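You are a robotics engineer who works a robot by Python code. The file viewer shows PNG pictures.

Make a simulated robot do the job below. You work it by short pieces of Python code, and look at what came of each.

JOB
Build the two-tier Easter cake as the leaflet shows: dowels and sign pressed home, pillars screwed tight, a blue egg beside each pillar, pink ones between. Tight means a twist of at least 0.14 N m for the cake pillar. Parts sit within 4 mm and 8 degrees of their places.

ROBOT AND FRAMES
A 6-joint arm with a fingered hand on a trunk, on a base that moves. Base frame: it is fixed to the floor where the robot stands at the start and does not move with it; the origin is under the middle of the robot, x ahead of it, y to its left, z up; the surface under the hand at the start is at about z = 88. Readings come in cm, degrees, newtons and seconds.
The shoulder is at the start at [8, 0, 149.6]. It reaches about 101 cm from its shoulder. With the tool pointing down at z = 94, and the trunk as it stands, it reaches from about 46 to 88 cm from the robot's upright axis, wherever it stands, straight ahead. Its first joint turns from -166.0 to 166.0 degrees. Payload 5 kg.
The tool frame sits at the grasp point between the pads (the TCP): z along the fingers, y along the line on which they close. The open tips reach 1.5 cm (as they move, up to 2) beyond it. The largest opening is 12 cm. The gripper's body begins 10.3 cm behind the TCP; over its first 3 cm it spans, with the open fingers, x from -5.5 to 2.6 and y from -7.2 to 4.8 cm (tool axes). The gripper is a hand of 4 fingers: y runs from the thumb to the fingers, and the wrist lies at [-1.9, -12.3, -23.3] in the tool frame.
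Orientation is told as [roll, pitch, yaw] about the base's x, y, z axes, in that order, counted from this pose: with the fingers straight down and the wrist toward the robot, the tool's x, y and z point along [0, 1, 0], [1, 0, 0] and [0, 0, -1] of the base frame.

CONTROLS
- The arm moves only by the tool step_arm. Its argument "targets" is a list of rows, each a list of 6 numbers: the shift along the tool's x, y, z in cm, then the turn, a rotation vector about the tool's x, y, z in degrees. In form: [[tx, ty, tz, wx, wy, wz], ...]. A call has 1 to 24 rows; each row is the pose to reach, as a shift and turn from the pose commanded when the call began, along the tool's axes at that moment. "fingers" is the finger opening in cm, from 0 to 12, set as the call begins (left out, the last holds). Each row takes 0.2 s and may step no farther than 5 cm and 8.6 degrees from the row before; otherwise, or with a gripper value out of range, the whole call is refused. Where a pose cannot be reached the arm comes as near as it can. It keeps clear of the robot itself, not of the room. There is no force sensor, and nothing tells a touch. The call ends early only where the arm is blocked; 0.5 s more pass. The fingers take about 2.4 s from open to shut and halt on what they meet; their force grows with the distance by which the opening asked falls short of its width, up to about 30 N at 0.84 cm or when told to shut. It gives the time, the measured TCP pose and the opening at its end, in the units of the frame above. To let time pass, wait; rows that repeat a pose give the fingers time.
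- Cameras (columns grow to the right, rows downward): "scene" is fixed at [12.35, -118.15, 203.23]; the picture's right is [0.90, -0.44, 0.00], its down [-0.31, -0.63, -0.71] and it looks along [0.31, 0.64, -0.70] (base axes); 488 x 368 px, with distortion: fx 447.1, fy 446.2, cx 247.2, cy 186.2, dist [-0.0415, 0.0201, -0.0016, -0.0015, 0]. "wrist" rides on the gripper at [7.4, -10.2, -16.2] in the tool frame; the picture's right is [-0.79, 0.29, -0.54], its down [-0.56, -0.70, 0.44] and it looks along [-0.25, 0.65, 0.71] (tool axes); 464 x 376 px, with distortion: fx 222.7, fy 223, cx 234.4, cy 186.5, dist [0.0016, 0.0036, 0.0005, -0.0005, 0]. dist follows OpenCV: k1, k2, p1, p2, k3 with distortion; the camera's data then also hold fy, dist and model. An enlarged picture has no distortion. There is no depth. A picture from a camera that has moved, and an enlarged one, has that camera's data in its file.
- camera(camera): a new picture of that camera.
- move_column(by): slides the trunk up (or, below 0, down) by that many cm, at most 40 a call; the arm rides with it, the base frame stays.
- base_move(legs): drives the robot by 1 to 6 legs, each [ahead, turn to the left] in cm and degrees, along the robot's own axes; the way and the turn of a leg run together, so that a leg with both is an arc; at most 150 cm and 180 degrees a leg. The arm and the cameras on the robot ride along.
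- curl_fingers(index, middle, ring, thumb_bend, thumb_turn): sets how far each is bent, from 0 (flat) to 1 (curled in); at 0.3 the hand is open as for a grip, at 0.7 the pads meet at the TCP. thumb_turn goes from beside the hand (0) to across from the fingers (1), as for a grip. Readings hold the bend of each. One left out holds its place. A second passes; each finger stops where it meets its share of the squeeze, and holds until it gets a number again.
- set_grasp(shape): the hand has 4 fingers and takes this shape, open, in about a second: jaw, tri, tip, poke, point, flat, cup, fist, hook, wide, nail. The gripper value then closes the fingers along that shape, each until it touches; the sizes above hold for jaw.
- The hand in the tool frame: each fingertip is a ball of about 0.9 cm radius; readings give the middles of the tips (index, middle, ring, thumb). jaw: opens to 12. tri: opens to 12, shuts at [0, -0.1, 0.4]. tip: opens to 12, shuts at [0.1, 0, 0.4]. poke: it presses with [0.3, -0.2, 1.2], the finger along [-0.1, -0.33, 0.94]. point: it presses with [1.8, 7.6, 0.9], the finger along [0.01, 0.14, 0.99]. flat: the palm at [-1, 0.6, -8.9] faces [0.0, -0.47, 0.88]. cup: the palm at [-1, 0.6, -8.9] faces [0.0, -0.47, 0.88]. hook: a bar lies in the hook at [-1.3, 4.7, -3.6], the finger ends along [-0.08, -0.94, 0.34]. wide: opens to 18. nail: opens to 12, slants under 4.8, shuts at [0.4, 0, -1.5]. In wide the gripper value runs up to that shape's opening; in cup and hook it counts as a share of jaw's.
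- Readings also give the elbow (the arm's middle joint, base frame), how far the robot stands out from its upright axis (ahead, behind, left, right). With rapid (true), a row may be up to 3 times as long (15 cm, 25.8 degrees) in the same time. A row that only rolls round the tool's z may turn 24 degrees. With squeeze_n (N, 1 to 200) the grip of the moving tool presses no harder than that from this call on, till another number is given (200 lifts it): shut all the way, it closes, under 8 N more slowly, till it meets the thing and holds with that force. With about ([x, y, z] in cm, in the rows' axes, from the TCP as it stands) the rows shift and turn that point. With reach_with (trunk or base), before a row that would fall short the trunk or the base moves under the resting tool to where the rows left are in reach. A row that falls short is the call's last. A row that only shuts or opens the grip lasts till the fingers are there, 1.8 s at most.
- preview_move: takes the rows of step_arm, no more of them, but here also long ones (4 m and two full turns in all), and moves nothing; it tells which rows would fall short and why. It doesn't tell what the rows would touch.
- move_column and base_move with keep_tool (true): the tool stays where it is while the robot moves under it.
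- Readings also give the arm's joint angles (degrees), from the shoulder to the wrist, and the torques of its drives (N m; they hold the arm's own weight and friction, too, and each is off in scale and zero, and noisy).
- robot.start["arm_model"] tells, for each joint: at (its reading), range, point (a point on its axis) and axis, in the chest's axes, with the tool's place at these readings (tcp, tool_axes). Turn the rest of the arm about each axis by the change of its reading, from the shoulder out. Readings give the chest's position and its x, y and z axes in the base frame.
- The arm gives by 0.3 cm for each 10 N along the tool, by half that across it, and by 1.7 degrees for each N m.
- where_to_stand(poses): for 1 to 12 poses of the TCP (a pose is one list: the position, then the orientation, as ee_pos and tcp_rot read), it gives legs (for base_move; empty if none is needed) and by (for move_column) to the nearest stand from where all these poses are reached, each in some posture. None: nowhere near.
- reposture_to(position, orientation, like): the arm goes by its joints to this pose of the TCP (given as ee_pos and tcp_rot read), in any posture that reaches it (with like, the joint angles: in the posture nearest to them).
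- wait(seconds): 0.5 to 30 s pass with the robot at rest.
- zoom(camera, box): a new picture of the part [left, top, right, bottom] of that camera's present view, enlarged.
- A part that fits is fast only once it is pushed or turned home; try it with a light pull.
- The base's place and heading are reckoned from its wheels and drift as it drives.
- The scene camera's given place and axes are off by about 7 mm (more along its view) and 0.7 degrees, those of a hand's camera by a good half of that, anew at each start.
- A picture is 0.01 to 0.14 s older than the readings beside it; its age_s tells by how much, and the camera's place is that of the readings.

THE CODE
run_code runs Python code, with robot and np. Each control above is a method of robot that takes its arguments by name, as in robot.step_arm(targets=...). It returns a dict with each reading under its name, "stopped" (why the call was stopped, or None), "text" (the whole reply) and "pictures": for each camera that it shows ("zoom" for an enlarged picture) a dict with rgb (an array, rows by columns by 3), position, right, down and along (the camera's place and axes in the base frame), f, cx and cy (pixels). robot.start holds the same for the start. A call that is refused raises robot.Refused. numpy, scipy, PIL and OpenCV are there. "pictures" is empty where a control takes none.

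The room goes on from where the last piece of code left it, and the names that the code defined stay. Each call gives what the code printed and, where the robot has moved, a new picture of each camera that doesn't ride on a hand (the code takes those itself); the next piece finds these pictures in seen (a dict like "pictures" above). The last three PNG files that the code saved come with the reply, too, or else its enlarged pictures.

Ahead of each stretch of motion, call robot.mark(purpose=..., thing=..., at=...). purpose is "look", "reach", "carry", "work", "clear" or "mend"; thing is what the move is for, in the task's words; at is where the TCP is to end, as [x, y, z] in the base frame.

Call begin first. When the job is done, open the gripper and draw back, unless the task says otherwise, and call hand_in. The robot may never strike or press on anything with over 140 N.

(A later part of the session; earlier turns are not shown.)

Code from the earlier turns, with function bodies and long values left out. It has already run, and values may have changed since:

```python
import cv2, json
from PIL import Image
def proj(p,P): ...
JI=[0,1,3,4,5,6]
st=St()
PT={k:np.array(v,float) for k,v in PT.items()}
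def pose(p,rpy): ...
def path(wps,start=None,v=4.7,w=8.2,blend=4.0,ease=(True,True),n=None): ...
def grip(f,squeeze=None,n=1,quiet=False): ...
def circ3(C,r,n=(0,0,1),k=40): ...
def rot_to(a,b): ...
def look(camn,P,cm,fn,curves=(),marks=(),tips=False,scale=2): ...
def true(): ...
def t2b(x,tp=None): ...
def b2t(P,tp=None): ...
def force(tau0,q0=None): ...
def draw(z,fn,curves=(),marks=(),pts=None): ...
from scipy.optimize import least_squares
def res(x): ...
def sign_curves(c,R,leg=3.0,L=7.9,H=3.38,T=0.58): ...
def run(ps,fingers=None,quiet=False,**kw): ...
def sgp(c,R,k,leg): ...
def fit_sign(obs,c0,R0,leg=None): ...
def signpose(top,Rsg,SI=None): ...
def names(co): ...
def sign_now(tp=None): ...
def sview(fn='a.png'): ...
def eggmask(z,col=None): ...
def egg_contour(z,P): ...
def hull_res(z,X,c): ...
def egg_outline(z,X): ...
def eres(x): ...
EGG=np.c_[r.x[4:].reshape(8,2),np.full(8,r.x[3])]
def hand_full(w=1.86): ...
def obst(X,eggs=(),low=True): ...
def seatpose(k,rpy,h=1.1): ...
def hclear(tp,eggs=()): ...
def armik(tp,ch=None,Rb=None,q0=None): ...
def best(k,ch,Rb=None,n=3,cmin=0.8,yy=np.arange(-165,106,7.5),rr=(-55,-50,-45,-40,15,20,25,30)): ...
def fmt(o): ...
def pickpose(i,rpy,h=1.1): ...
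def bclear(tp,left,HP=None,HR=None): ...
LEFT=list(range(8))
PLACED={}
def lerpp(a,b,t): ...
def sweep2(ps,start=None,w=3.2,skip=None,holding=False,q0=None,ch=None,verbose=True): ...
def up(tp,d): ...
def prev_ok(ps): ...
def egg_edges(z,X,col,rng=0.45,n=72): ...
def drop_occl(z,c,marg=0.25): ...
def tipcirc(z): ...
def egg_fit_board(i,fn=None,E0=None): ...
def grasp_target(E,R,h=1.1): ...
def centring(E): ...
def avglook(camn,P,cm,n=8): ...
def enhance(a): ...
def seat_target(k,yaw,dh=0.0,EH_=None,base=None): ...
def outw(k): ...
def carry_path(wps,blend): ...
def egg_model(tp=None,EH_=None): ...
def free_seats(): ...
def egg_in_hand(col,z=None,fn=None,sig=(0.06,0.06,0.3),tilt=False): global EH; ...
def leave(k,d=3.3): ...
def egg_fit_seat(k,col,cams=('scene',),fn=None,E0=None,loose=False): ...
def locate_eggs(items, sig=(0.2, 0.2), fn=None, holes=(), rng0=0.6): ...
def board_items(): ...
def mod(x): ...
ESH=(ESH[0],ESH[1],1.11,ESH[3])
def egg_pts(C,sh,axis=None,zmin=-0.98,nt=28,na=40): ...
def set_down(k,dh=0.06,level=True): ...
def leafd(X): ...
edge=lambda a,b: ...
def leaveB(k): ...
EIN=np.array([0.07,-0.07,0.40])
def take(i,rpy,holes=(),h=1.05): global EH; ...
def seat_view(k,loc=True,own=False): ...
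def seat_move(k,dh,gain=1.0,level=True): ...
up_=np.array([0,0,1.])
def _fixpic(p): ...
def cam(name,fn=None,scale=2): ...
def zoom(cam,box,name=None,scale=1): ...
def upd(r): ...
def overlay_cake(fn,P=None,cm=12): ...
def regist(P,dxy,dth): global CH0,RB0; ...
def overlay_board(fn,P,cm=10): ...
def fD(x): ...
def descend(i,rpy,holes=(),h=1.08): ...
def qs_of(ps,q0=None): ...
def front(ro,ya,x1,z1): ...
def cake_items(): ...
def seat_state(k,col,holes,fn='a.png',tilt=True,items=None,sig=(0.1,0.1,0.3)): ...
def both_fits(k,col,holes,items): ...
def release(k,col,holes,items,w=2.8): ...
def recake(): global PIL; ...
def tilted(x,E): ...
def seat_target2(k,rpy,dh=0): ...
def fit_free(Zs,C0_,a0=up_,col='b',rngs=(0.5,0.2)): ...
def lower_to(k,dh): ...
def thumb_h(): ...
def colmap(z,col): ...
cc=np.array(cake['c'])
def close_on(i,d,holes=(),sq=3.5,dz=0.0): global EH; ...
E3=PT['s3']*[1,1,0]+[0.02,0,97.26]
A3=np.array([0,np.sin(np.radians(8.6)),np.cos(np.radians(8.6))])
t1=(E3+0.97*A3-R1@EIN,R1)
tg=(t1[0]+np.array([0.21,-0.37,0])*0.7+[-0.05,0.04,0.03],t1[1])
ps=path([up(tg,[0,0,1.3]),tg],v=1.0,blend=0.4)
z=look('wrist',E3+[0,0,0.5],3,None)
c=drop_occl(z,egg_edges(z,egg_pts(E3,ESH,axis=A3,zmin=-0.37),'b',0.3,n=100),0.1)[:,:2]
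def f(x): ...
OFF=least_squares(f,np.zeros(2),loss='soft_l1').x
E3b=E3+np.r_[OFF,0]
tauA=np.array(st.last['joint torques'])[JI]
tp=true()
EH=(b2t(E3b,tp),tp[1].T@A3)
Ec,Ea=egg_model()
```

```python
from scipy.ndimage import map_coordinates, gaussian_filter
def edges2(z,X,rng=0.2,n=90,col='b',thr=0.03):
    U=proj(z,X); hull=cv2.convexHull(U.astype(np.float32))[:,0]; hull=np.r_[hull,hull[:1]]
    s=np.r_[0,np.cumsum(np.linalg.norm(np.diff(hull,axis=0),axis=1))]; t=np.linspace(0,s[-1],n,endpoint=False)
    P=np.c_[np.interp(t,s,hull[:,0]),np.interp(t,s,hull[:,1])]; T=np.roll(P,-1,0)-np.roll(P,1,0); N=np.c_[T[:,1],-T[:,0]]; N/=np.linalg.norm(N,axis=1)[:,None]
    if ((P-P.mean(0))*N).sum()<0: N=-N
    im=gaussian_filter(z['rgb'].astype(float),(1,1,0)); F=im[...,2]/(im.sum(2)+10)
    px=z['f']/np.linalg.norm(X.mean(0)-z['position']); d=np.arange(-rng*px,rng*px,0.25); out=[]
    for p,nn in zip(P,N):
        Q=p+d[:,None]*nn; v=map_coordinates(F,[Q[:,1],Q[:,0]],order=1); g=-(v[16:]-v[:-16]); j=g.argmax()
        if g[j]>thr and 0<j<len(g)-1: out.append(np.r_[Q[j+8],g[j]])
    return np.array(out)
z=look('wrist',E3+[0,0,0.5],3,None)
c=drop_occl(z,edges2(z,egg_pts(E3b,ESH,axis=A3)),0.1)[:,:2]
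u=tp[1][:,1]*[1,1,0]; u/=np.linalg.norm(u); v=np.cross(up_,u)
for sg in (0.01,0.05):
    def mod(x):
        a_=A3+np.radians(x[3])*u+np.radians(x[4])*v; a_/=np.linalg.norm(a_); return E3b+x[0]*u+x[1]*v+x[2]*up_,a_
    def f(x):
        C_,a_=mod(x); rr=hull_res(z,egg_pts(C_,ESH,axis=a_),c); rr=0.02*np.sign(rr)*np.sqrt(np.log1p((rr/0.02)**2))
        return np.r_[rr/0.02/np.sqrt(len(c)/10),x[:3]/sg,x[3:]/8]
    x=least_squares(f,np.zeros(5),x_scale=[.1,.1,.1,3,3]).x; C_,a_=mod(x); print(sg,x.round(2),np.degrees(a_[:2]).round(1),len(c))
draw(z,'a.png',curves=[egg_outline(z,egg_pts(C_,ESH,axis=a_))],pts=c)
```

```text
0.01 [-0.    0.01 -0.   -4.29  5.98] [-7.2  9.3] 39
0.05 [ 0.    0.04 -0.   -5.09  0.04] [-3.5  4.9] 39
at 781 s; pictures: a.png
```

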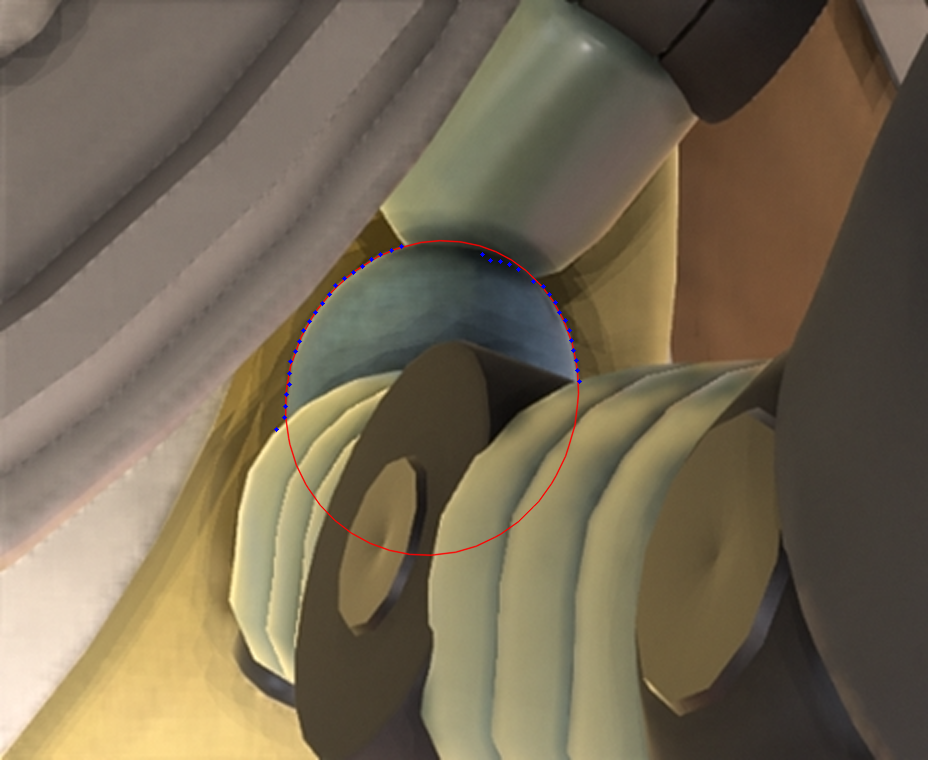

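```python
a_=up_+np.radians(1.7)*u+np.radians(7.2)*v; a_/=np.linalg.norm(a_); C_=E3b+0.03*v
tp=true(); EH=(b2t(C_,tp),tp[1].T@a_)
Rr=rot_to(a_,up_); Cc=t2b(EH[0],st.cmd)
tg=(Cc+[0,0,0.3]+Rr@(st.cmd[0]-Cc),Rr@st.cmd[1])
ps=[up(st.cmd,[0,0,0.25]),lerpp(up(st.cmd,[0,0,0.3]),tg,0.5),tg,tg]
sv=PLACED.pop(3); o,q=sweep2(ps,w=1.0); print(prev_ok(ps))
if o[:,2].max()<0.05:
    tauA=np.array(st.last['joint torques'])[JI]
    run(ps); print(force(tauA))
    locate_eggs([it for it,kk in zip(cake_items(),PLACED) if kk in (4,)],holes=(),rng0=0.6,sig=(0.25,0.15))
    Ec,Ea=egg_model(); print((Ec-E3b).round(2),np.degrees(Ea[:2]).round(1),thumb_h())
    z=look('wrist',Ec,3,None); draw(z,'a.png',curves=[egg_outline(z,egg_pts(Ec,ESH,axis=Ea)),circ3(PT['s3']+np.r_[OFF,0],0.86,up_),circ3(np.r_[cc[:2],97.3],7.55,up_)])
```

```text
rows 4 cake 1.2@0 board 99.0@0 ikerr 0.01 margin 15@0 arm 4.2 maxdq 14 elbow z 124 q [ 31.  56.  24.  36. -95. -75.]
every row is in reach
True
t 782.0 pos [63.803, -72.686, 98.85] rot [23.1, 4.0, 48.25] w 0.94 | err [-0.21  0.14 -0.04] [ 0.34  0.1  -0.13]
   tips [[0.2, 1.3, 0.58], [-1.04, -0.46, -6.26], [-3.3, -0.69, -7.35], [-0.07, -1.48, 0.42]] q [31.2, 55.3, 0.0, 25.7, 36.2, -96.1, -74.3] tau [-0.49, 28.9, 2.39, 8.04, 1.36, -0.63, 0.24]
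[ 0.7  0.7 -2. ]
eggs [(40, 0.004)] [] c [-0.06 -0.12  0.07  0.02 -0.    0.01]
true-meas [ 0.02  0.2  -0.  ] true-cmd [-0.19  0.34 -0.04] [ 0.31  0.2  -0.06]
[-0.04  0.13  0.36] [ 0.2 -0.1] [np.float64(1.42), np.float64(1.66)]
at 782 s; pictures: scene, a.png
```

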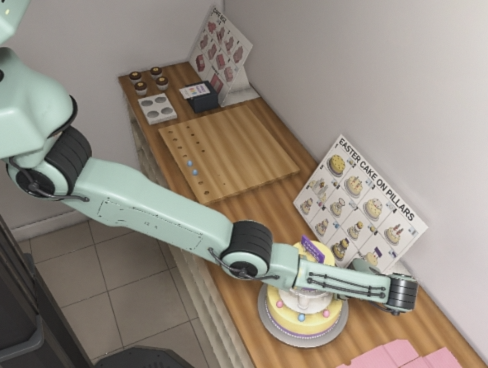

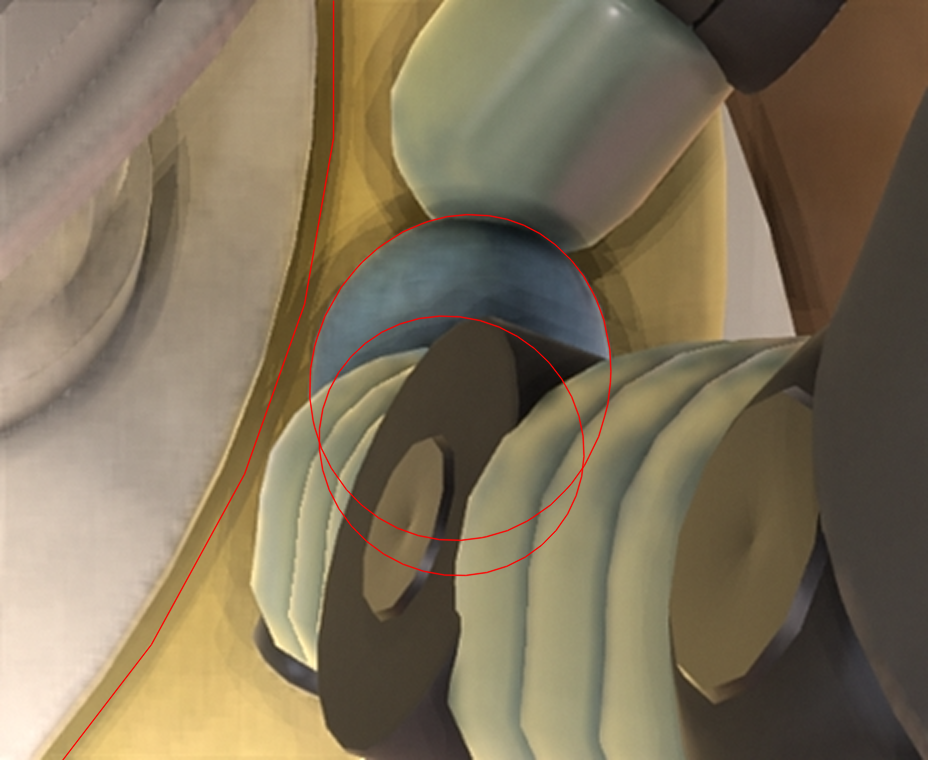

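```python
tauA=np.array(st.last['joint torques'])[JI]
a1=up(st.cmd,[0.03,-0.13,-0.08]); a2=up(a1,[0,0,-0.2]); run([a1,a2,a2]); print(force(tauA))
locate_eggs([it for it,kk in zip(cake_items(),PLACED) if kk in (4,)],holes=(),rng0=0.6,sig=(0.25,0.15))
Ec,Ea=egg_model(); print((Ec-E3b).round(2),np.degrees(Ea[:2]).round(1),thumb_h())
z=look('wrist',Ec,3,None); draw(z,'a.png',curves=[egg_outline(z,egg_pts(Ec,ESH,axis=Ea)),circ3(PT['s3']+np.r_[OFF,0],0.86,up_),circ3(np.r_[cc[:2],97.3],7.55,up_)])
```

```text
t 782.8 pos [63.961, -72.978, 98.49] rot [23.1, 4.2, 48.25] w 0.94 | err [-0.08 -0.02 -0.12] [ 0.19  0.23 -0.13]
   tips [[0.24, 1.42, 0.44], [-1.04, -0.46, -6.26], [-3.3, -0.69, -7.35], [-0.07, -1.48, 0.42]] q [31.3, 56.7, 0.0, 22.1, 36.0, -94.4, -75.6] tau [-0.85, 29.03, 2.16, 7.11, 1.46, -0.66, 0.25]
[ 0.  -0.7  0.4]
eggs [(40, 0.004)] [] c [-0.06 -0.13  0.13  0.02 -0.    0.01]
true-meas [-0.08  0.32  0.02] true-cmd [-0.16  0.3  -0.1 ] [ 0.28  0.21 -0.09]
[ 0.02 -0.05  0.02] [ 0.2 -0.1] [np.float64(1.22), np.float64(1.32)]
at 783 s; pictures: scene, a.png
```

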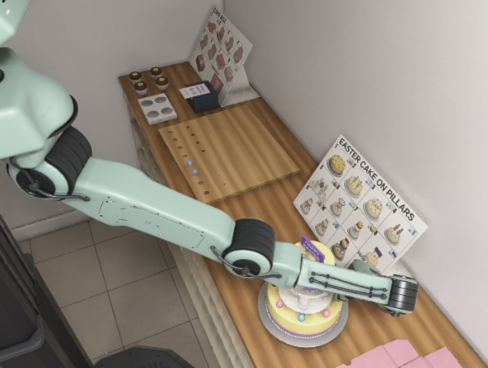

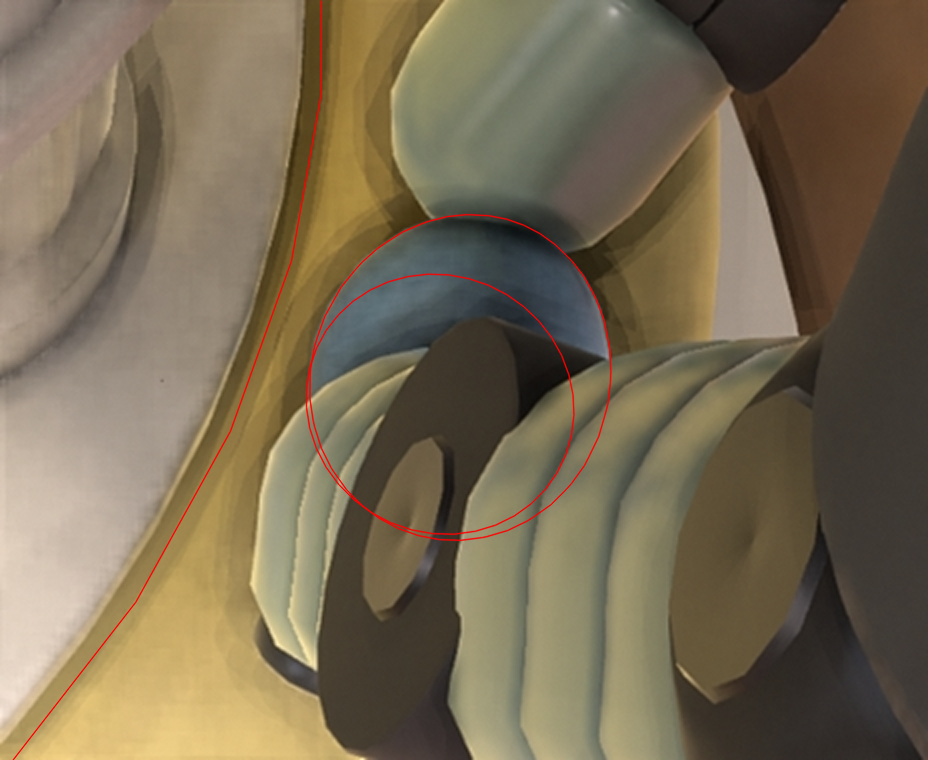

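```python
release(3,'b',(),(4,),w=2.7)
Eu=np.r_[E3b[:2],97.25]
z=look('wrist',Eu,3,None); c=drop_occl(z,edges2(z,egg_pts(Eu,ESH)),0.1)[:,:2]
for sg in (0.02,0.08):
    def mod(x):
        a_=up_+np.radians(x[3])*u+np.radians(x[4])*v; a_/=np.linalg.norm(a_); return Eu+x[0]*u+x[1]*v+x[2]*up_,a_
    def f(x):
        C_,a_=mod(x); rr=hull_res(z,egg_pts(C_,ESH,axis=a_),c); rr=0.02*np.sign(rr)*np.sqrt(np.log1p((rr/0.02)**2))
        return np.r_[rr/0.02/np.sqrt(len(c)/20),x[:3]/sg,x[3:]/10]
    x=least_squares(f,np.zeros(5),x_scale=[.1,.1,.1,3,3]).x; C_,a_=mod(x); print(sg,x.round(2),np.degrees(a_[:2]).round(1),len(c))
draw(z,'a.png',curves=[egg_outline(z,egg_pts(Eu,ESH))],pts=c)
```

```text
t 784.4 pos [63.971, -72.978, 98.53] rot [23.0, 4.1, 48.35] w 2.54 | err [-0.07 -0.02 -0.08] [ 0.2   0.09 -0.02]
   tips [[0.15, 2.33, 0.52], [-1.16, -0.42, -5.71], [-3.27, -0.81, -6.56], [0.0, -2.33, 0.5]] q [31.3, 56.6, 0.0, 22.2, 36.0, -94.4, -75.5] tau [-1.27, 29.31, 1.6, 7.52, 1.36, -0.71, 0.24]
force change [ 0.   0.1 -0.2]
eggs [(40, 0.004)] [] c [-0.05 -0.13  0.13  0.02 -0.    0.01]
true-meas [-0.07  0.31  0.01] true-cmd [-0.14  0.29 -0.07] [ 0.23  0.15 -0.09]
0.02 [-0.02 -0.   -0.01  0.    0.  ] [0. 0.] 70
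0.08 [-0.03 -0.    0.01  0.    0.  ] [0. 0.] 70
at 784 s; pictures: scene, b.png, a.png
```

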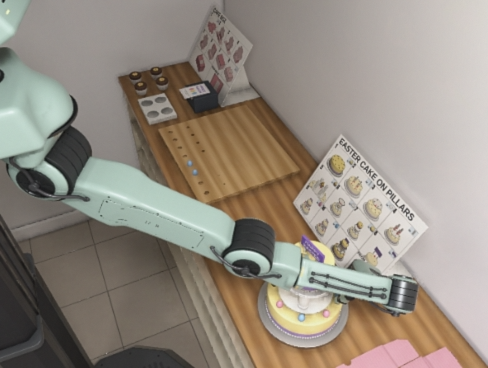

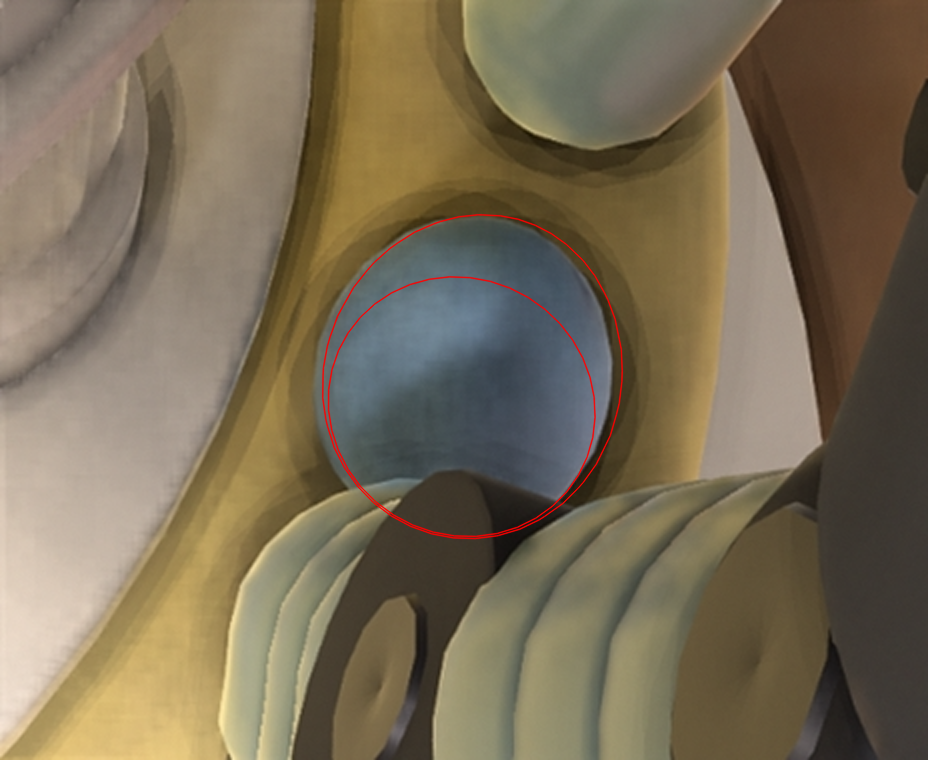

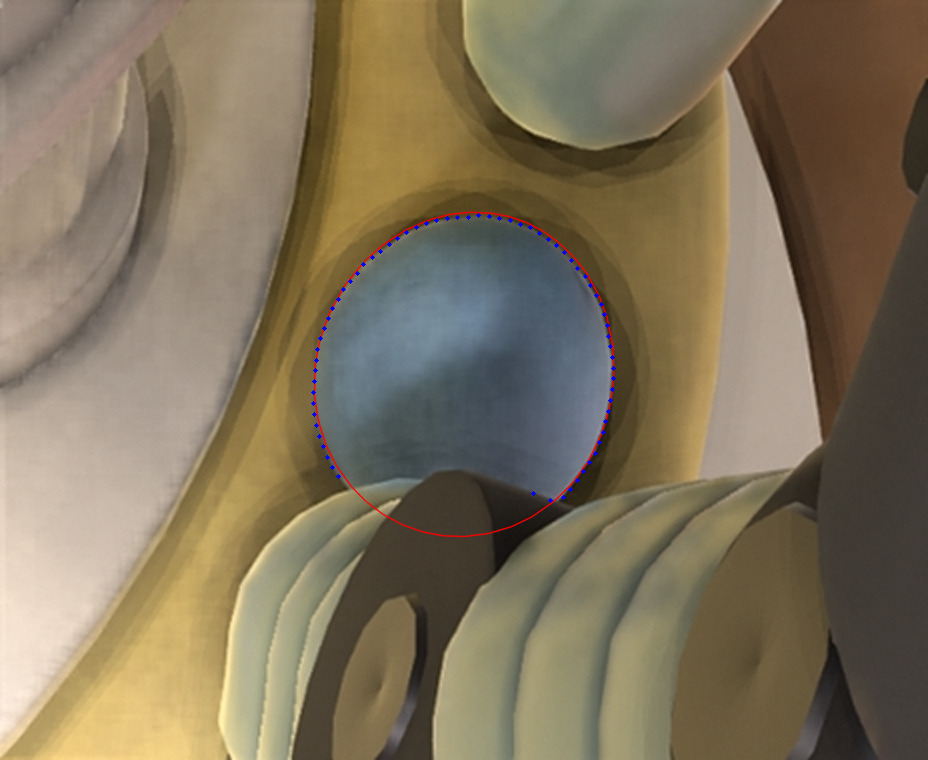

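```python
from scipy.optimize import minimize
def lsq(f,x0,steps):
    steps=np.array(steps,float)
    def jac(x): return np.array([(f(x+d)-f(x-d))/(2*s) for d,s in zip(np.diag(steps),steps)]).T
    return least_squares(f,x0,jac=jac,x_scale=steps).x
for sg in (0.02,0.08):
    x=lsq(f,np.zeros(5),[.01,.01,.01,.5,.5]); print(sg,x.round(2))
print(LEFT,EGG[4],EGG[5])
p0,w1=leave(3)
rpy5=[-49,-3,18]; pk=pickpose(5,rpy5,h=1.08); hov=up(pk,[0,0,2.6])
F=front(10,-72,42.6,103)[::-1]
wps=[w1,pose([59,-79.8,102.3],[20,-2,12])]+F+[pose([50,-16,99],[-38,-3,5]),hov]
ps=p0+path(wps,start=p0[-1],ease=(False,True),blend=[2.5,4,4,5,5,6])
o,q=sweep2(ps,w=2.7); print(o[:,0].round(1),o[:,1].round(1),qs_of(ps)[:,1].min(),prev_ok(ps))
```

```text
0.02 [-0.02 -0.   -0.01 -0.57 -0.47]
0.08 [-0.03 -0.   -0.    1.07  0.36]
[4, 5] [48.19881021  1.17045911 90.33189632] [48.24501727 -4.22042374 90.33189632]
rows 34 cake 0.4@0 board 1.4@33 ikerr 0.02 margin 11@16 arm 6.4 maxdq 25 elbow z 109 q [-70.  42.  34. -60. -87.  44.]
every row is in reach
[ 0.4  0.4  1.3  3.   3.1  3.2  3.1  3.2  3.1  3.2  3.7  3.8  4.   3.7
  3.5  3.3  3.2  2.6  2.   2.2  4.1  7.7 11.9 13.6 13.1 12.6 12.2 11.8
 10.   9.2  7.9  6.2  4.7  3.9] [99.  99.  99.  99.  99.  99.  99.  99.  99.  99.  99.  99.  99.  99.
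 99.  99.  99.  99.  99.  99.  99.  99.  99.  99.  99.  11.1 10.7 10.2
  9.9  9.2  7.9  5.3  2.4  1.4] -11.987326252052931 True
at 784 s; pictures: scene
```

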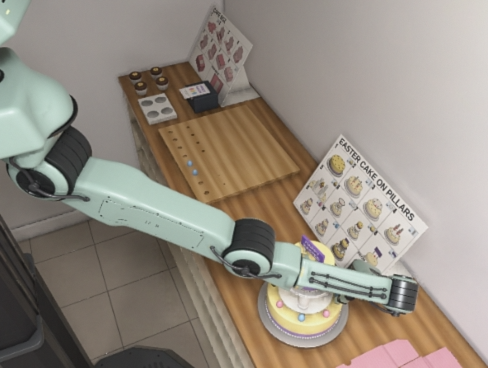

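```python
robot.mark(purpose='reach',thing='blue egg',at=pk[0].round(1).tolist())
run(ps[:17],quiet=True); run(ps[17:]+[ps[-1]],fingers=3.2)
locate_eggs(board_items(),rng0=0.8,holes=('h6','h7'),fn='b.png'); centring(EGG[5])
z=look('wrist',EGG[5]+[0,0,0.5],5,None); draw(z,'a.png',curves=[egg_outline(z,egg_pts(EGG[i],ESH,zmin=-0.48)) for i in LEFT]+tipcirc(z))
for k,col in ((3,'b'),(4,'p'),(5,'b'),(6,'p')): egg_fit_seat(k,col,fn='c.png' if k==3 else None)
print({k:PT[k].round(1) for k in PT if k[0] in 'heg'})
```

```text
t 792.8 pos [48.032, -3.721, 93.9] rot [-49.1, -3.2, 17.85] w 3.03 | err [-0.18  0.24  0.05] [-0.03 -0.22 -0.16]
   tips [[0.18, 2.46, 0.56], [-1.2, -0.34, -5.56], [-3.27, -0.82, -6.45], [0.05, -2.62, 0.36]] q [-70.7, 42.4, 0.0, 33.1, -60.5, -86.7, 44.8] tau [0.51, 26.29, 1.68, 6.19, -1.33, -0.51, 0.31]
eggs [(40, 0.008), (39, 0.016)] ['h6', 'h7'] c [ 0.    0.16  0.03  0.13  0.06 -0.12]
true-meas [-0.   -0.08  0.04] true-cmd [-0.19  0.16  0.09] [-0.04 -0.12  0.02]
pinch middle - egg: along -0.13 across 0.19; balls over board 3.72 3.67
seat 3 offset [ 0.   -0.01 -0.  ] tilt [ 0.2 -0.5] [72]
seat 4 offset [ 0.02 -0.04 -0.01] tilt [ 1.2 -0.7] [72]
seat 5 offset [ 0.02 -0.04 -0.02] tilt [ 1.8 -0.2] [72]
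seat 6 offset [ 0.04 -0.02  0.  ] tilt [ 2.3 -0.6] [72]
{'h0': array([ 59.9, -63.1,  96.9]), 'h1': array([ 52.7, -64. ,  96.9]), 'h2': array([ 53.6, -71.1,  96.9]), 'h3': array([ 60.7, -70.3,  96.9]), 'e1': array([55.5, 22.9, 89.8]), 'e2': array([55.5, 17.4, 89.8]), 'e3': array([55.6, 11.9, 89.8]), 'e4': array([55.6,  6.4, 89.8]), 'g1': array([55.8, -8.6, 89.9]), 'g2': array([ 55.9, -13.6,  89.8]), 'h4': array([48.2,  1.2, 89.8]), 'h5': array([48.2, -4.2, 89.8]), 'h6': array([48.3, -9.6, 89.8]), 'h7': array([ 48.4, -15. ,  89.8])}
at 793 s; pictures: scene, b.png, a.png, c.png
```

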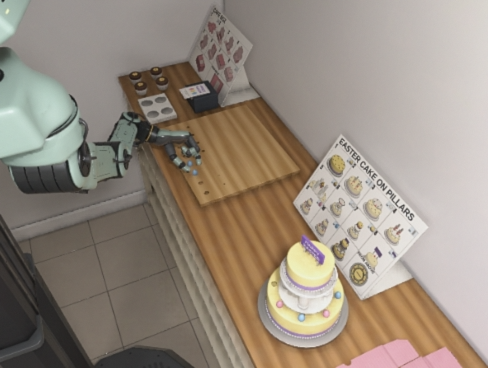

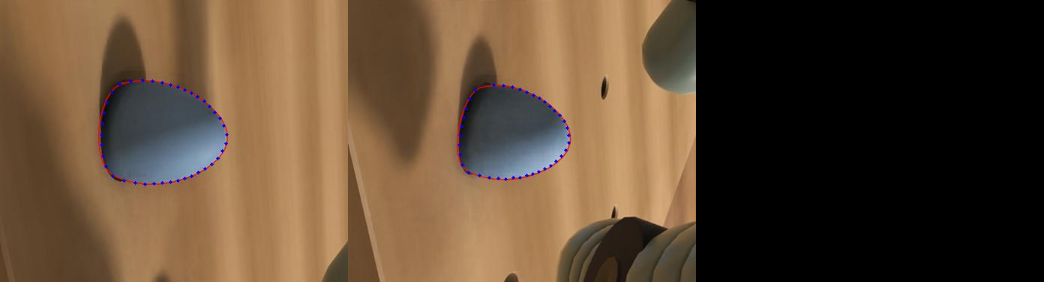

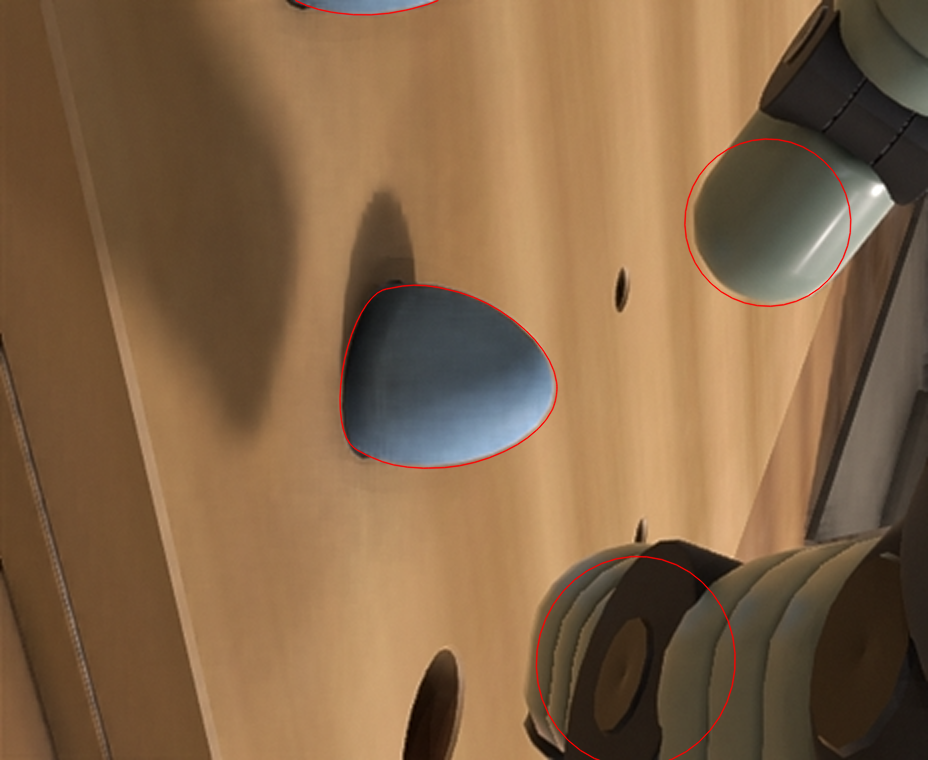

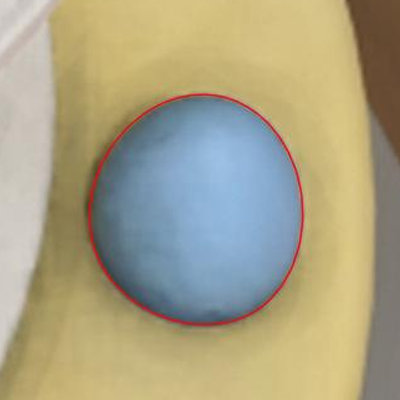

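```python
tauA=np.array(st.last['joint torques'])[JI]
d=descend(5,rpy5,holes=('h6','h7'),h=1.15); print(force(tauA))
```

```text
eggs [(40, 0.006), (32, 0.019)] ['h7'] c [0.1  0.16 0.06 0.07 0.03 0.02]
true-meas [ 0.03 -0.28  0.08] true-cmd [0.05 0.04 0.19] [ 0.3  -0.24  0.  ]
pinch middle - egg: along 0.19 across -0.20; balls over board 1.20 1.15
d [ 0.24 -0.12  0.77]
[ 1.1 -0.3 -1. ]
at 794 s; pictures: scene, b.png, a.png
```

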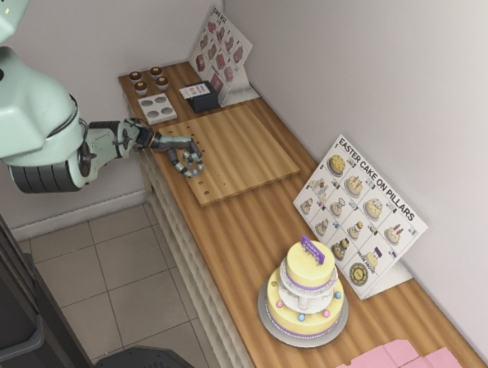

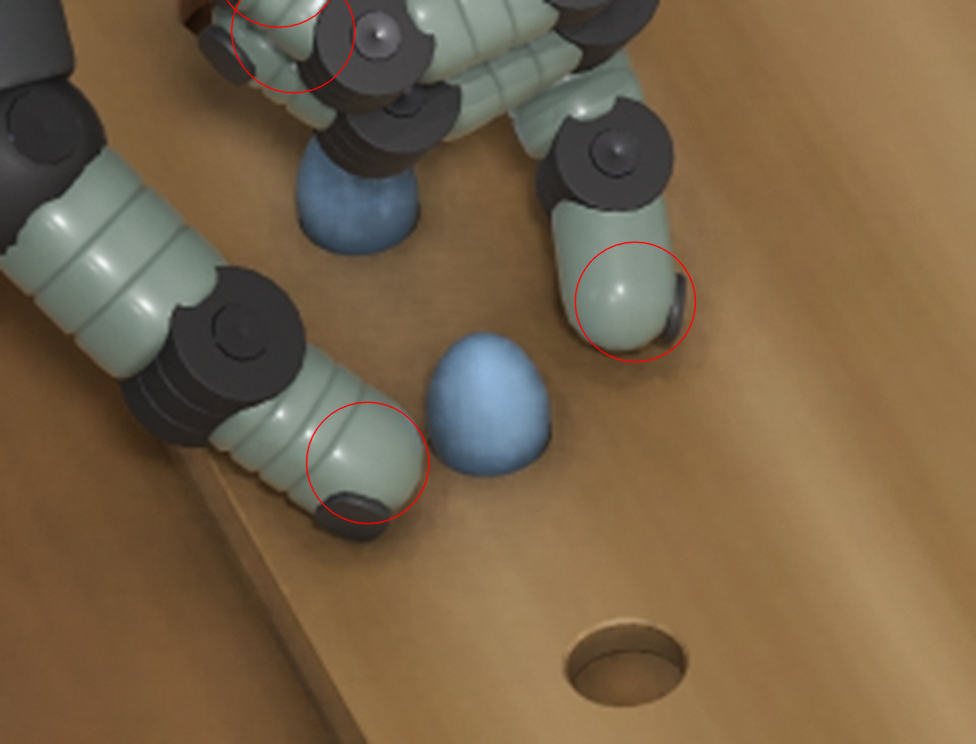

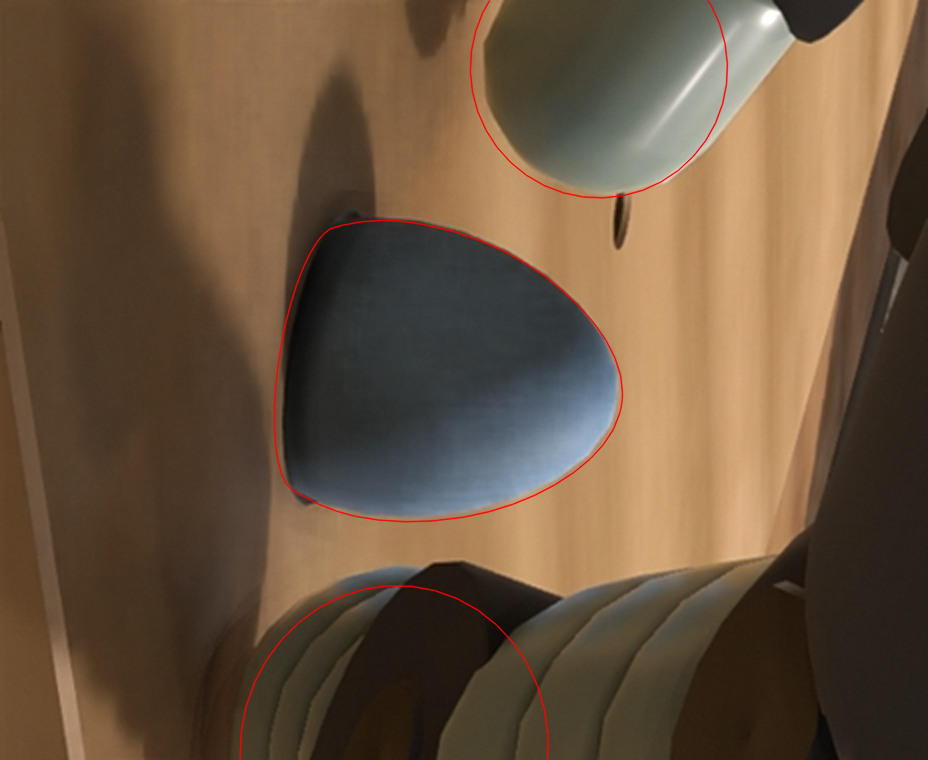

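```python
close_on(5,d*0.8,holes=('h6','h7'),sq=3.5,dz=-0.06)
```

```text
t 795.9 pos [48.271, -3.923, 91.38] rot [-48.9, -2.8, 18.05] w 1.11 | err [0.02 0.12 0.21] [-0.01  0.1   0.07]
   tips [[0.21, 1.36, 0.5], [-1.07, -0.39, -6.32], [-3.33, -0.73, -7.19], [-0.01, -1.67, 0.33]] q [-70.4, 50.3, 0.0, 12.0, -61.8, -79.7, 56.1] tau [-0.74, 27.86, 1.8, 6.08, -1.07, -0.9, 0.24]
eggs [(40, 0.026)] ['h6', 'h7'] c [ 0.03  0.2   0.13  0.02  0.03 -0.04]
true-meas [ 0.09 -0.12 -0.04] true-cmd [0.11 0.   0.17] [0.01 0.15 0.05]
pinch middle - egg: along 0.02 across -0.11; balls over board 1.07 1.20
lean [-5.21  3.65 -0.    0.  ] 46
EH [ 0.71 -0.26  0.71]
at 796 s; pictures: scene, b.png, a.png
```

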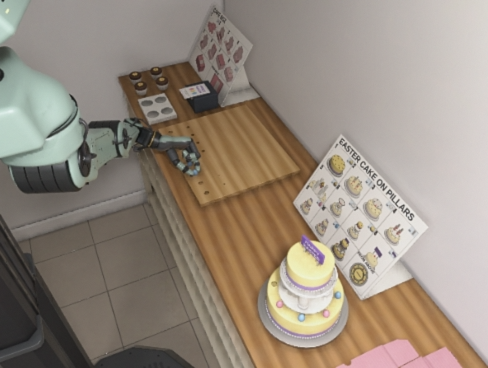

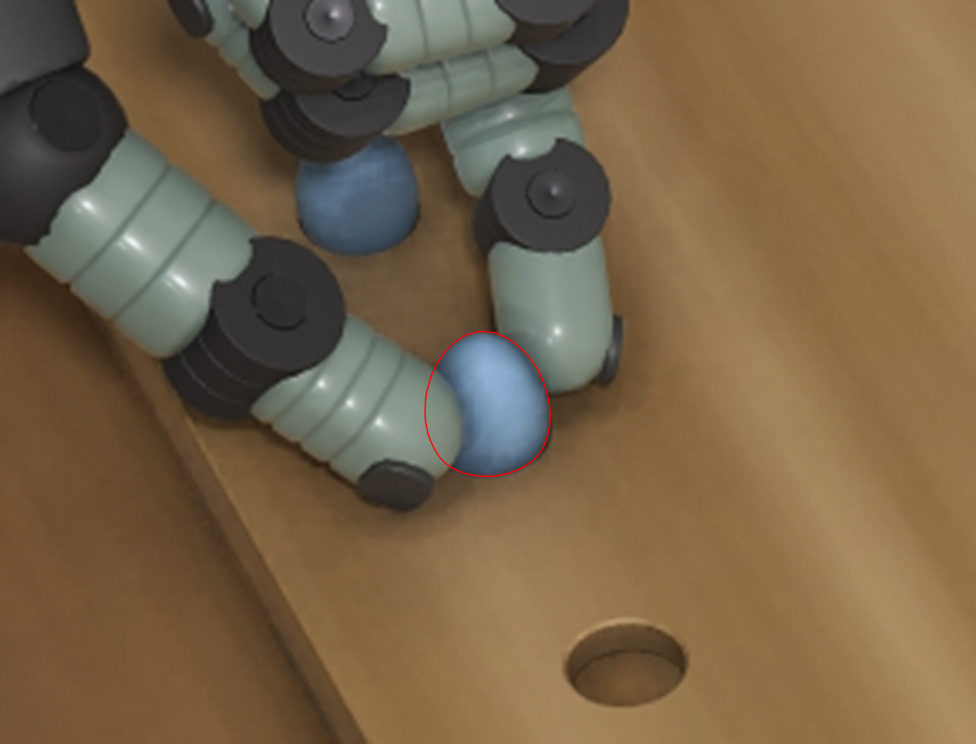

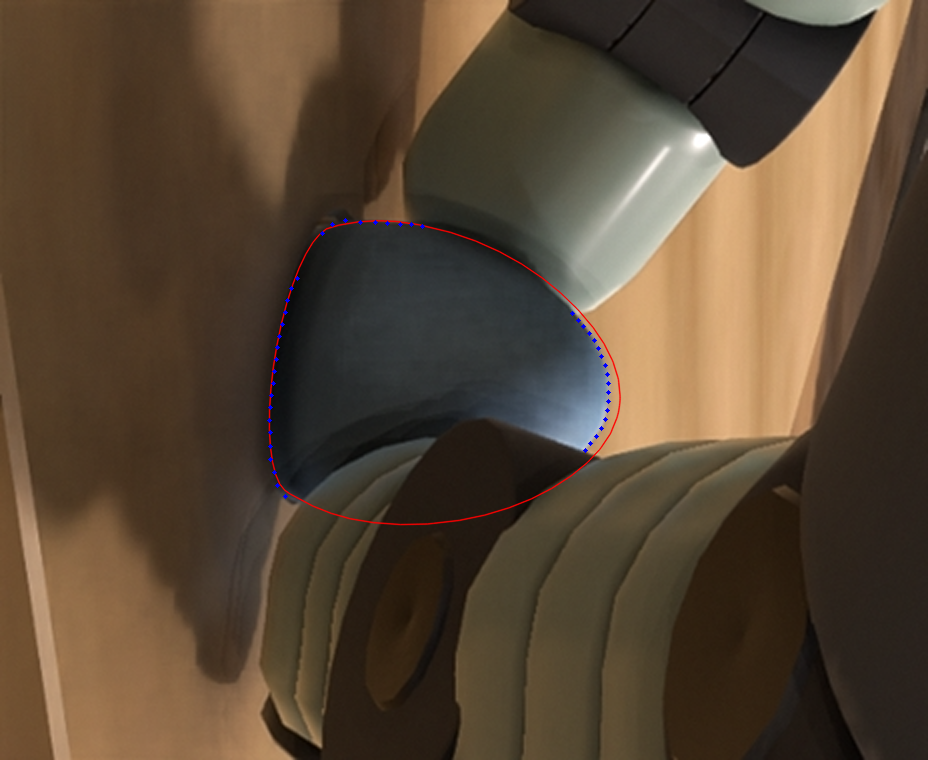

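```python
tp=true(); EH=(b2t(EGG[5]+[0,0,-0.04],tp),tp[1].T@up_); print(EH)
for yaw in (-33,-36,-39,-42):
    t_=seat_target(1,yaw,dh=-0.11,base=(-49,-3))
    o,q=sweep2([up(t_,[0,0,1.4]),t_],start=up(t_,[0,0,1.5]),w=2.7,q0=np.array([-30,50,30,-50,-90,50.]))
t_=seat_target(1,-37,dh=-0.11,base=(-49,-3)); hov=up(t_,[0,0,1.5]); print(t_[0])
o1=outw(1)
wps=[up(st.cmd,[0.5,-1.5,6.0]),seat_target(1,-25,base=(-49,-3)),up(t_,o1*2.2+[0,0,2.6]),hov]
wps[1]=(np.array([62,-46,101.5]),wps[1][1])
ps=carry_path(wps,[4,6,1.2]); o,q=sweep2(ps,w=1.1,holding=True,skip=5); print(o[:,0].round(1),o[:,1].round(1),qs_of(ps)[:,1].min(),prev_ok(ps))
print([round(np.degrees(np.arccos((p[1]@EH[1])[2])),1) for p in ps])
```

```text
(array([ 0.69410499, -0.2117566 ,  0.78321665]), array([-0.75223374,  0.0481651 , -0.65713357]))
rows 2 cake 1.3@0 board 99.0@0 ikerr 0.00 margin 22@0 arm 13.7 maxdq 47 elbow z 114 q [-14.  23.  74. -60. -92.  23.]
rows 2 cake 1.2@0 board 99.0@0 ikerr 0.00 margin 20@0 arm 13.6 maxdq 44 elbow z 114 q [-14.  25.  72. -61. -94.  25.]
rows 2 cake 1.2@0 board 99.0@0 ikerr 0.00 margin 18@0 arm 13.5 maxdq 41 elbow z 115 q [-13.  27.  69. -61. -96.  27.]
rows 2 cake 1.1@0 board 99.0@0 ikerr 0.00 margin 16@0 arm 13.4 maxdq 38 elbow z 116 q [-13.  28.  66. -61. -98.  30.]
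[ 62.40568802 -60.22907952  98.29700643]
rows 16 cake 1.1@15 board 1.5@0 ikerr 0.02 margin 14@9 arm 11.6 maxdq 22 elbow z 114 q [-14.  25.  73. -61. -96.  23.]
every row is in reach
[ 1.5  2.2  4.1  7.1  8.   8.5  8.9 11.  11.4 11.9 12.4 11.8  8.3  5.5
  2.8  1.1] [ 1.5  2.2  4.   7.1  8.   8.5  8.9  9.4  9.9 99.  99.  99.  99.  99.
 99.  99. ] 23.602413987351785 True
code332:10: RuntimeWarning: invalid value encountered in arccos
  print([round(np.degrees(np.arccos((p[1]@EH[1])[2])),1) for p in ps])
[np.float64(0.1), np.float64(0.1), np.float64(0.1), np.float64(0.1), np.float64(0.1), np.float64(0.1), np.float64(0.1), np.float64(0.1), np.float64(0.1), np.float64(0.0), np.float64(0.0), np.float64(0.0), np.float64(0.0), np.float64(nan), np.float64(nan), np.float64(nan)]
at 796 s; pictures: scene
```

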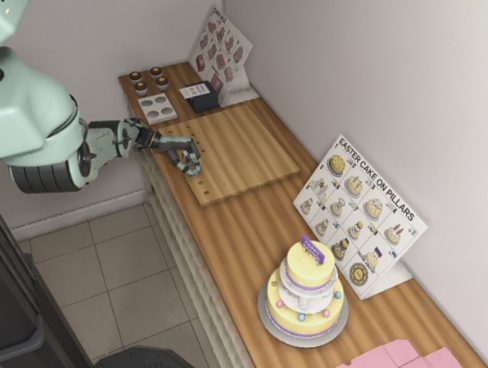

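```python
robot.mark(purpose='carry',thing='blue egg',at=t_[0].round(1).tolist())
run(ps+[ps[-1]])
locate_eggs([it for it,kk in zip(cake_items(),PLACED) if kk in (0,2)],holes=('s1',),rng0=0.7,sig=(0.25,0.15),fn='b.png',EW_=1.5)
Ec,Ea=egg_model(); S_=PT['s1']; print((Ec-S_-[0,0,0.37]).round(2))
z=look('wrist',(Ec+S_)/2,5,None)
draw(z,'a.png',curves=[egg_outline(z,egg_pts(Ec,ESH,axis=Ea)),circ3(S_,0.86,up_),circ3(np.r_[cc[:2],97.3],7.55,up_),circ3(np.r_[cc[:2],96.88],10.5,up_)])
Image.fromarray(cam('wrist')['rgb']).resize((928,752)).save('c.png')
```

```text
t 799.9 pos [62.271, -60.194, 99.81] rot [-48.7, -2.5, -36.85] w 0.98 | err [-0.13  0.04  0.01] [0.28 0.11 0.16]
   tips [[0.2, 1.3, 0.45], [-1.07, -0.39, -6.32], [-3.27, -0.7, -7.31], [0.08, -1.71, 0.4]] q [-13.5, 25.4, 0.0, 73.8, -60.5, -96.4, 22.9] tau [-1.03, 21.53, 2.99, 8.42, -1.51, 0.23, 0.23]
eggs [(40, 0.011), (30, 0.009)] ['s1'] c [ 0.14  0.13 -0.11 -0.05  0.03  0.03]
true-meas [-0.1   0.06  0.15] true-cmd [-0.24  0.09  0.17] [0.24 0.11 0.04]
[-0.24  0.1   1.67]
at 800 s; pictures: scene, b.png, a.png, c.png
```

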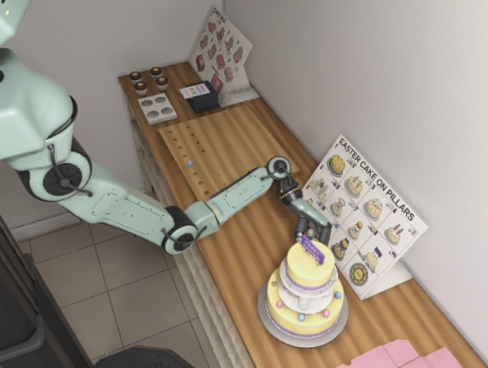

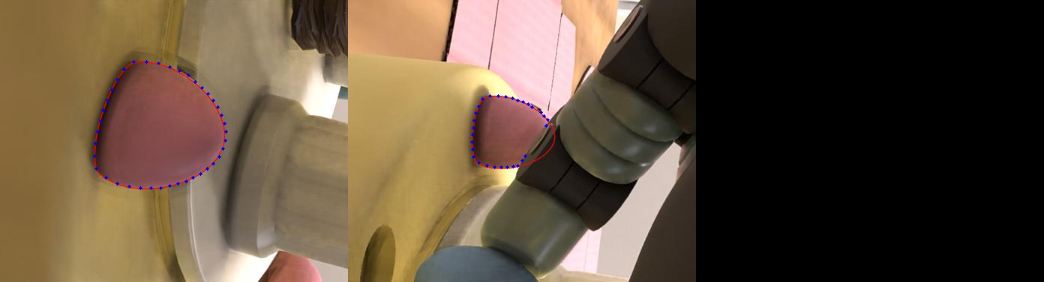

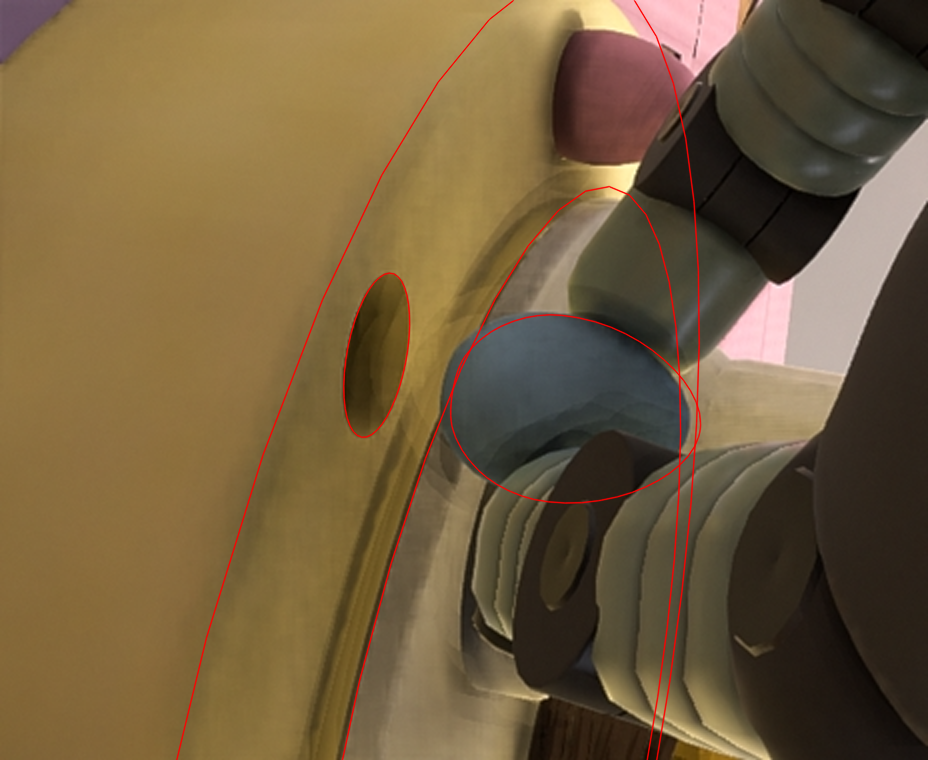

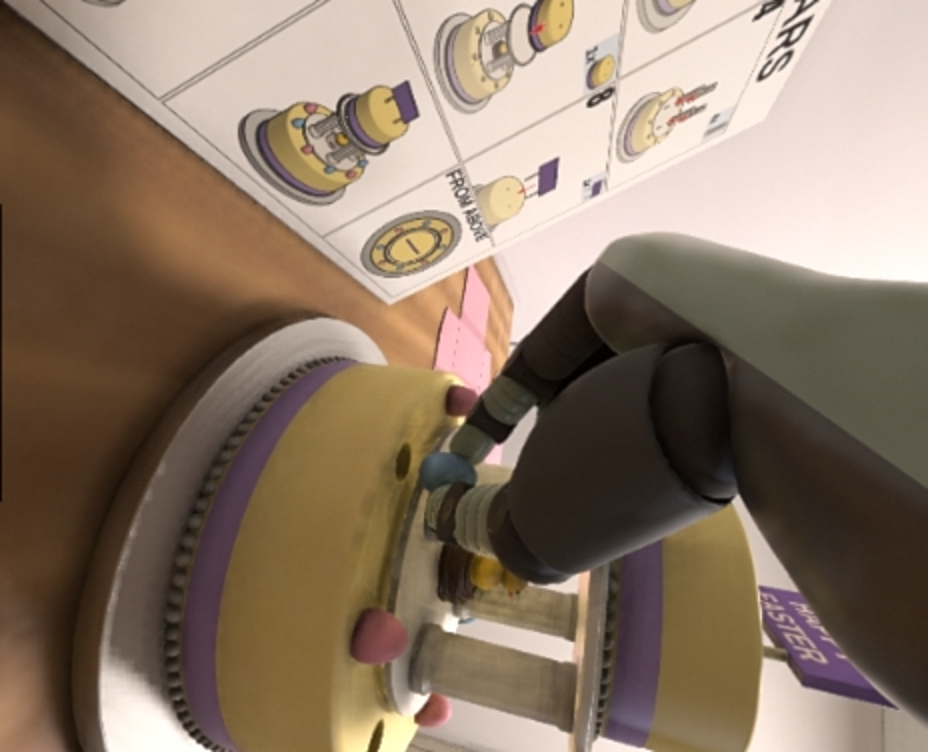

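```python
z=seat_state(1,'b',('s1',),tilt=True,items=(0,2),sig=(0.08,0.08,0.3))
VIEWS={0:[],2:[],1:[],7:[],6:[]}
def addview(k,col):
    E=np.r_[PT['s%d'%k][:2],97.25]; z=look('wrist',E,2.5,None)
    c=drop_occl(z,egg_edges(z,egg_pts(E,ESH,zmin=-0.37),col,0.3,n=80),0.1)[:,:2]; VIEWS[k].append((z,c)); return z,c
def fitviews(k,fn=None,sg=0.06,V=None):
    V=V or VIEWS[k]; E=np.r_[PT['s%d'%k][:2],97.25]
    def mod(x,j):
        a_=np.r_[np.radians(x[:2]),1]; a_/=np.linalg.norm(a_); d=x[2+3*j:5+3*j]
        X=egg_pts(E,ESH,axis=a_,nt=40); return np.r_[X[X[:,2]>96.88],circ3(np.r_[E[:2],96.88],0.85,up_)]+d
    def f(x):
        out=[]
        for j,(z,c) in enumerate(V):
            rr=hull_res(z,mod(x,j),c); out.append(np.sign(rr)*np.sqrt(np.log1p((rr/0.015)**2))/np.sqrt(len(c)/20))
        return np.r_[np.concatenate(out),x[2:]/sg,x[:2]/20]
    x=lsq(f,np.zeros(2+3*len(V)),[.5,.5]+[.01]*(3*len(V)))
    J=np.array([(f(x+d)-f(x-d))/(2*d.max()) for d in np.diag([.5,.5]+[.01]*(3*len(V)))]).T; C=np.linalg.inv(J.T@J)[:2,:2]; w,vv=np.linalg.eigh(C)
    print('seat',k,'tilt',x[:2].round(1),'offs',x[2:].round(2),'sd',np.sqrt(w).round(1),'weak dir',vv[:,1].round(2))
    if fn: z,c=V[-1]; draw(z,fn,curves=[egg_outline(z,mod(x,len(V)-1))],pts=c)
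addview(0,'p'); addview(2,'p'); fitviews(0,'b.png'); fitviews(2,'c.png')
```

```text
eggs [(40, 0.011), (28, 0.01)] ['s1'] c [ 0.14  0.13 -0.11 -0.05  0.02  0.02]
true-meas [-0.1   0.06  0.15] true-cmd [-0.24  0.09  0.17] [0.24 0.11 0.04]
in hand: shift along 0.01 across 0.01 up -0.11 tilt 1.2 -1.9 pts 36 res 0.005
egg-seat [-0.22  0.1   1.56] tilt [-0.1 -2.4] foot [-0.22  0.14  0.95] tips [[0.2, 1.3, 0.45], [0.08, -1.71, 0.4]]
seat 0 tilt [-1.6 -3.4] offs [0.03 0.05 0.02] sd [0.6 1.7] weak dir [0.48 0.88]
seat 2 tilt [1.1 0.9] offs [ 0.01 -0.   -0.02] sd [1.2 8. ] weak dir [0.08 1.  ]
at 800 s; pictures: a.png, b.png, c.png
```

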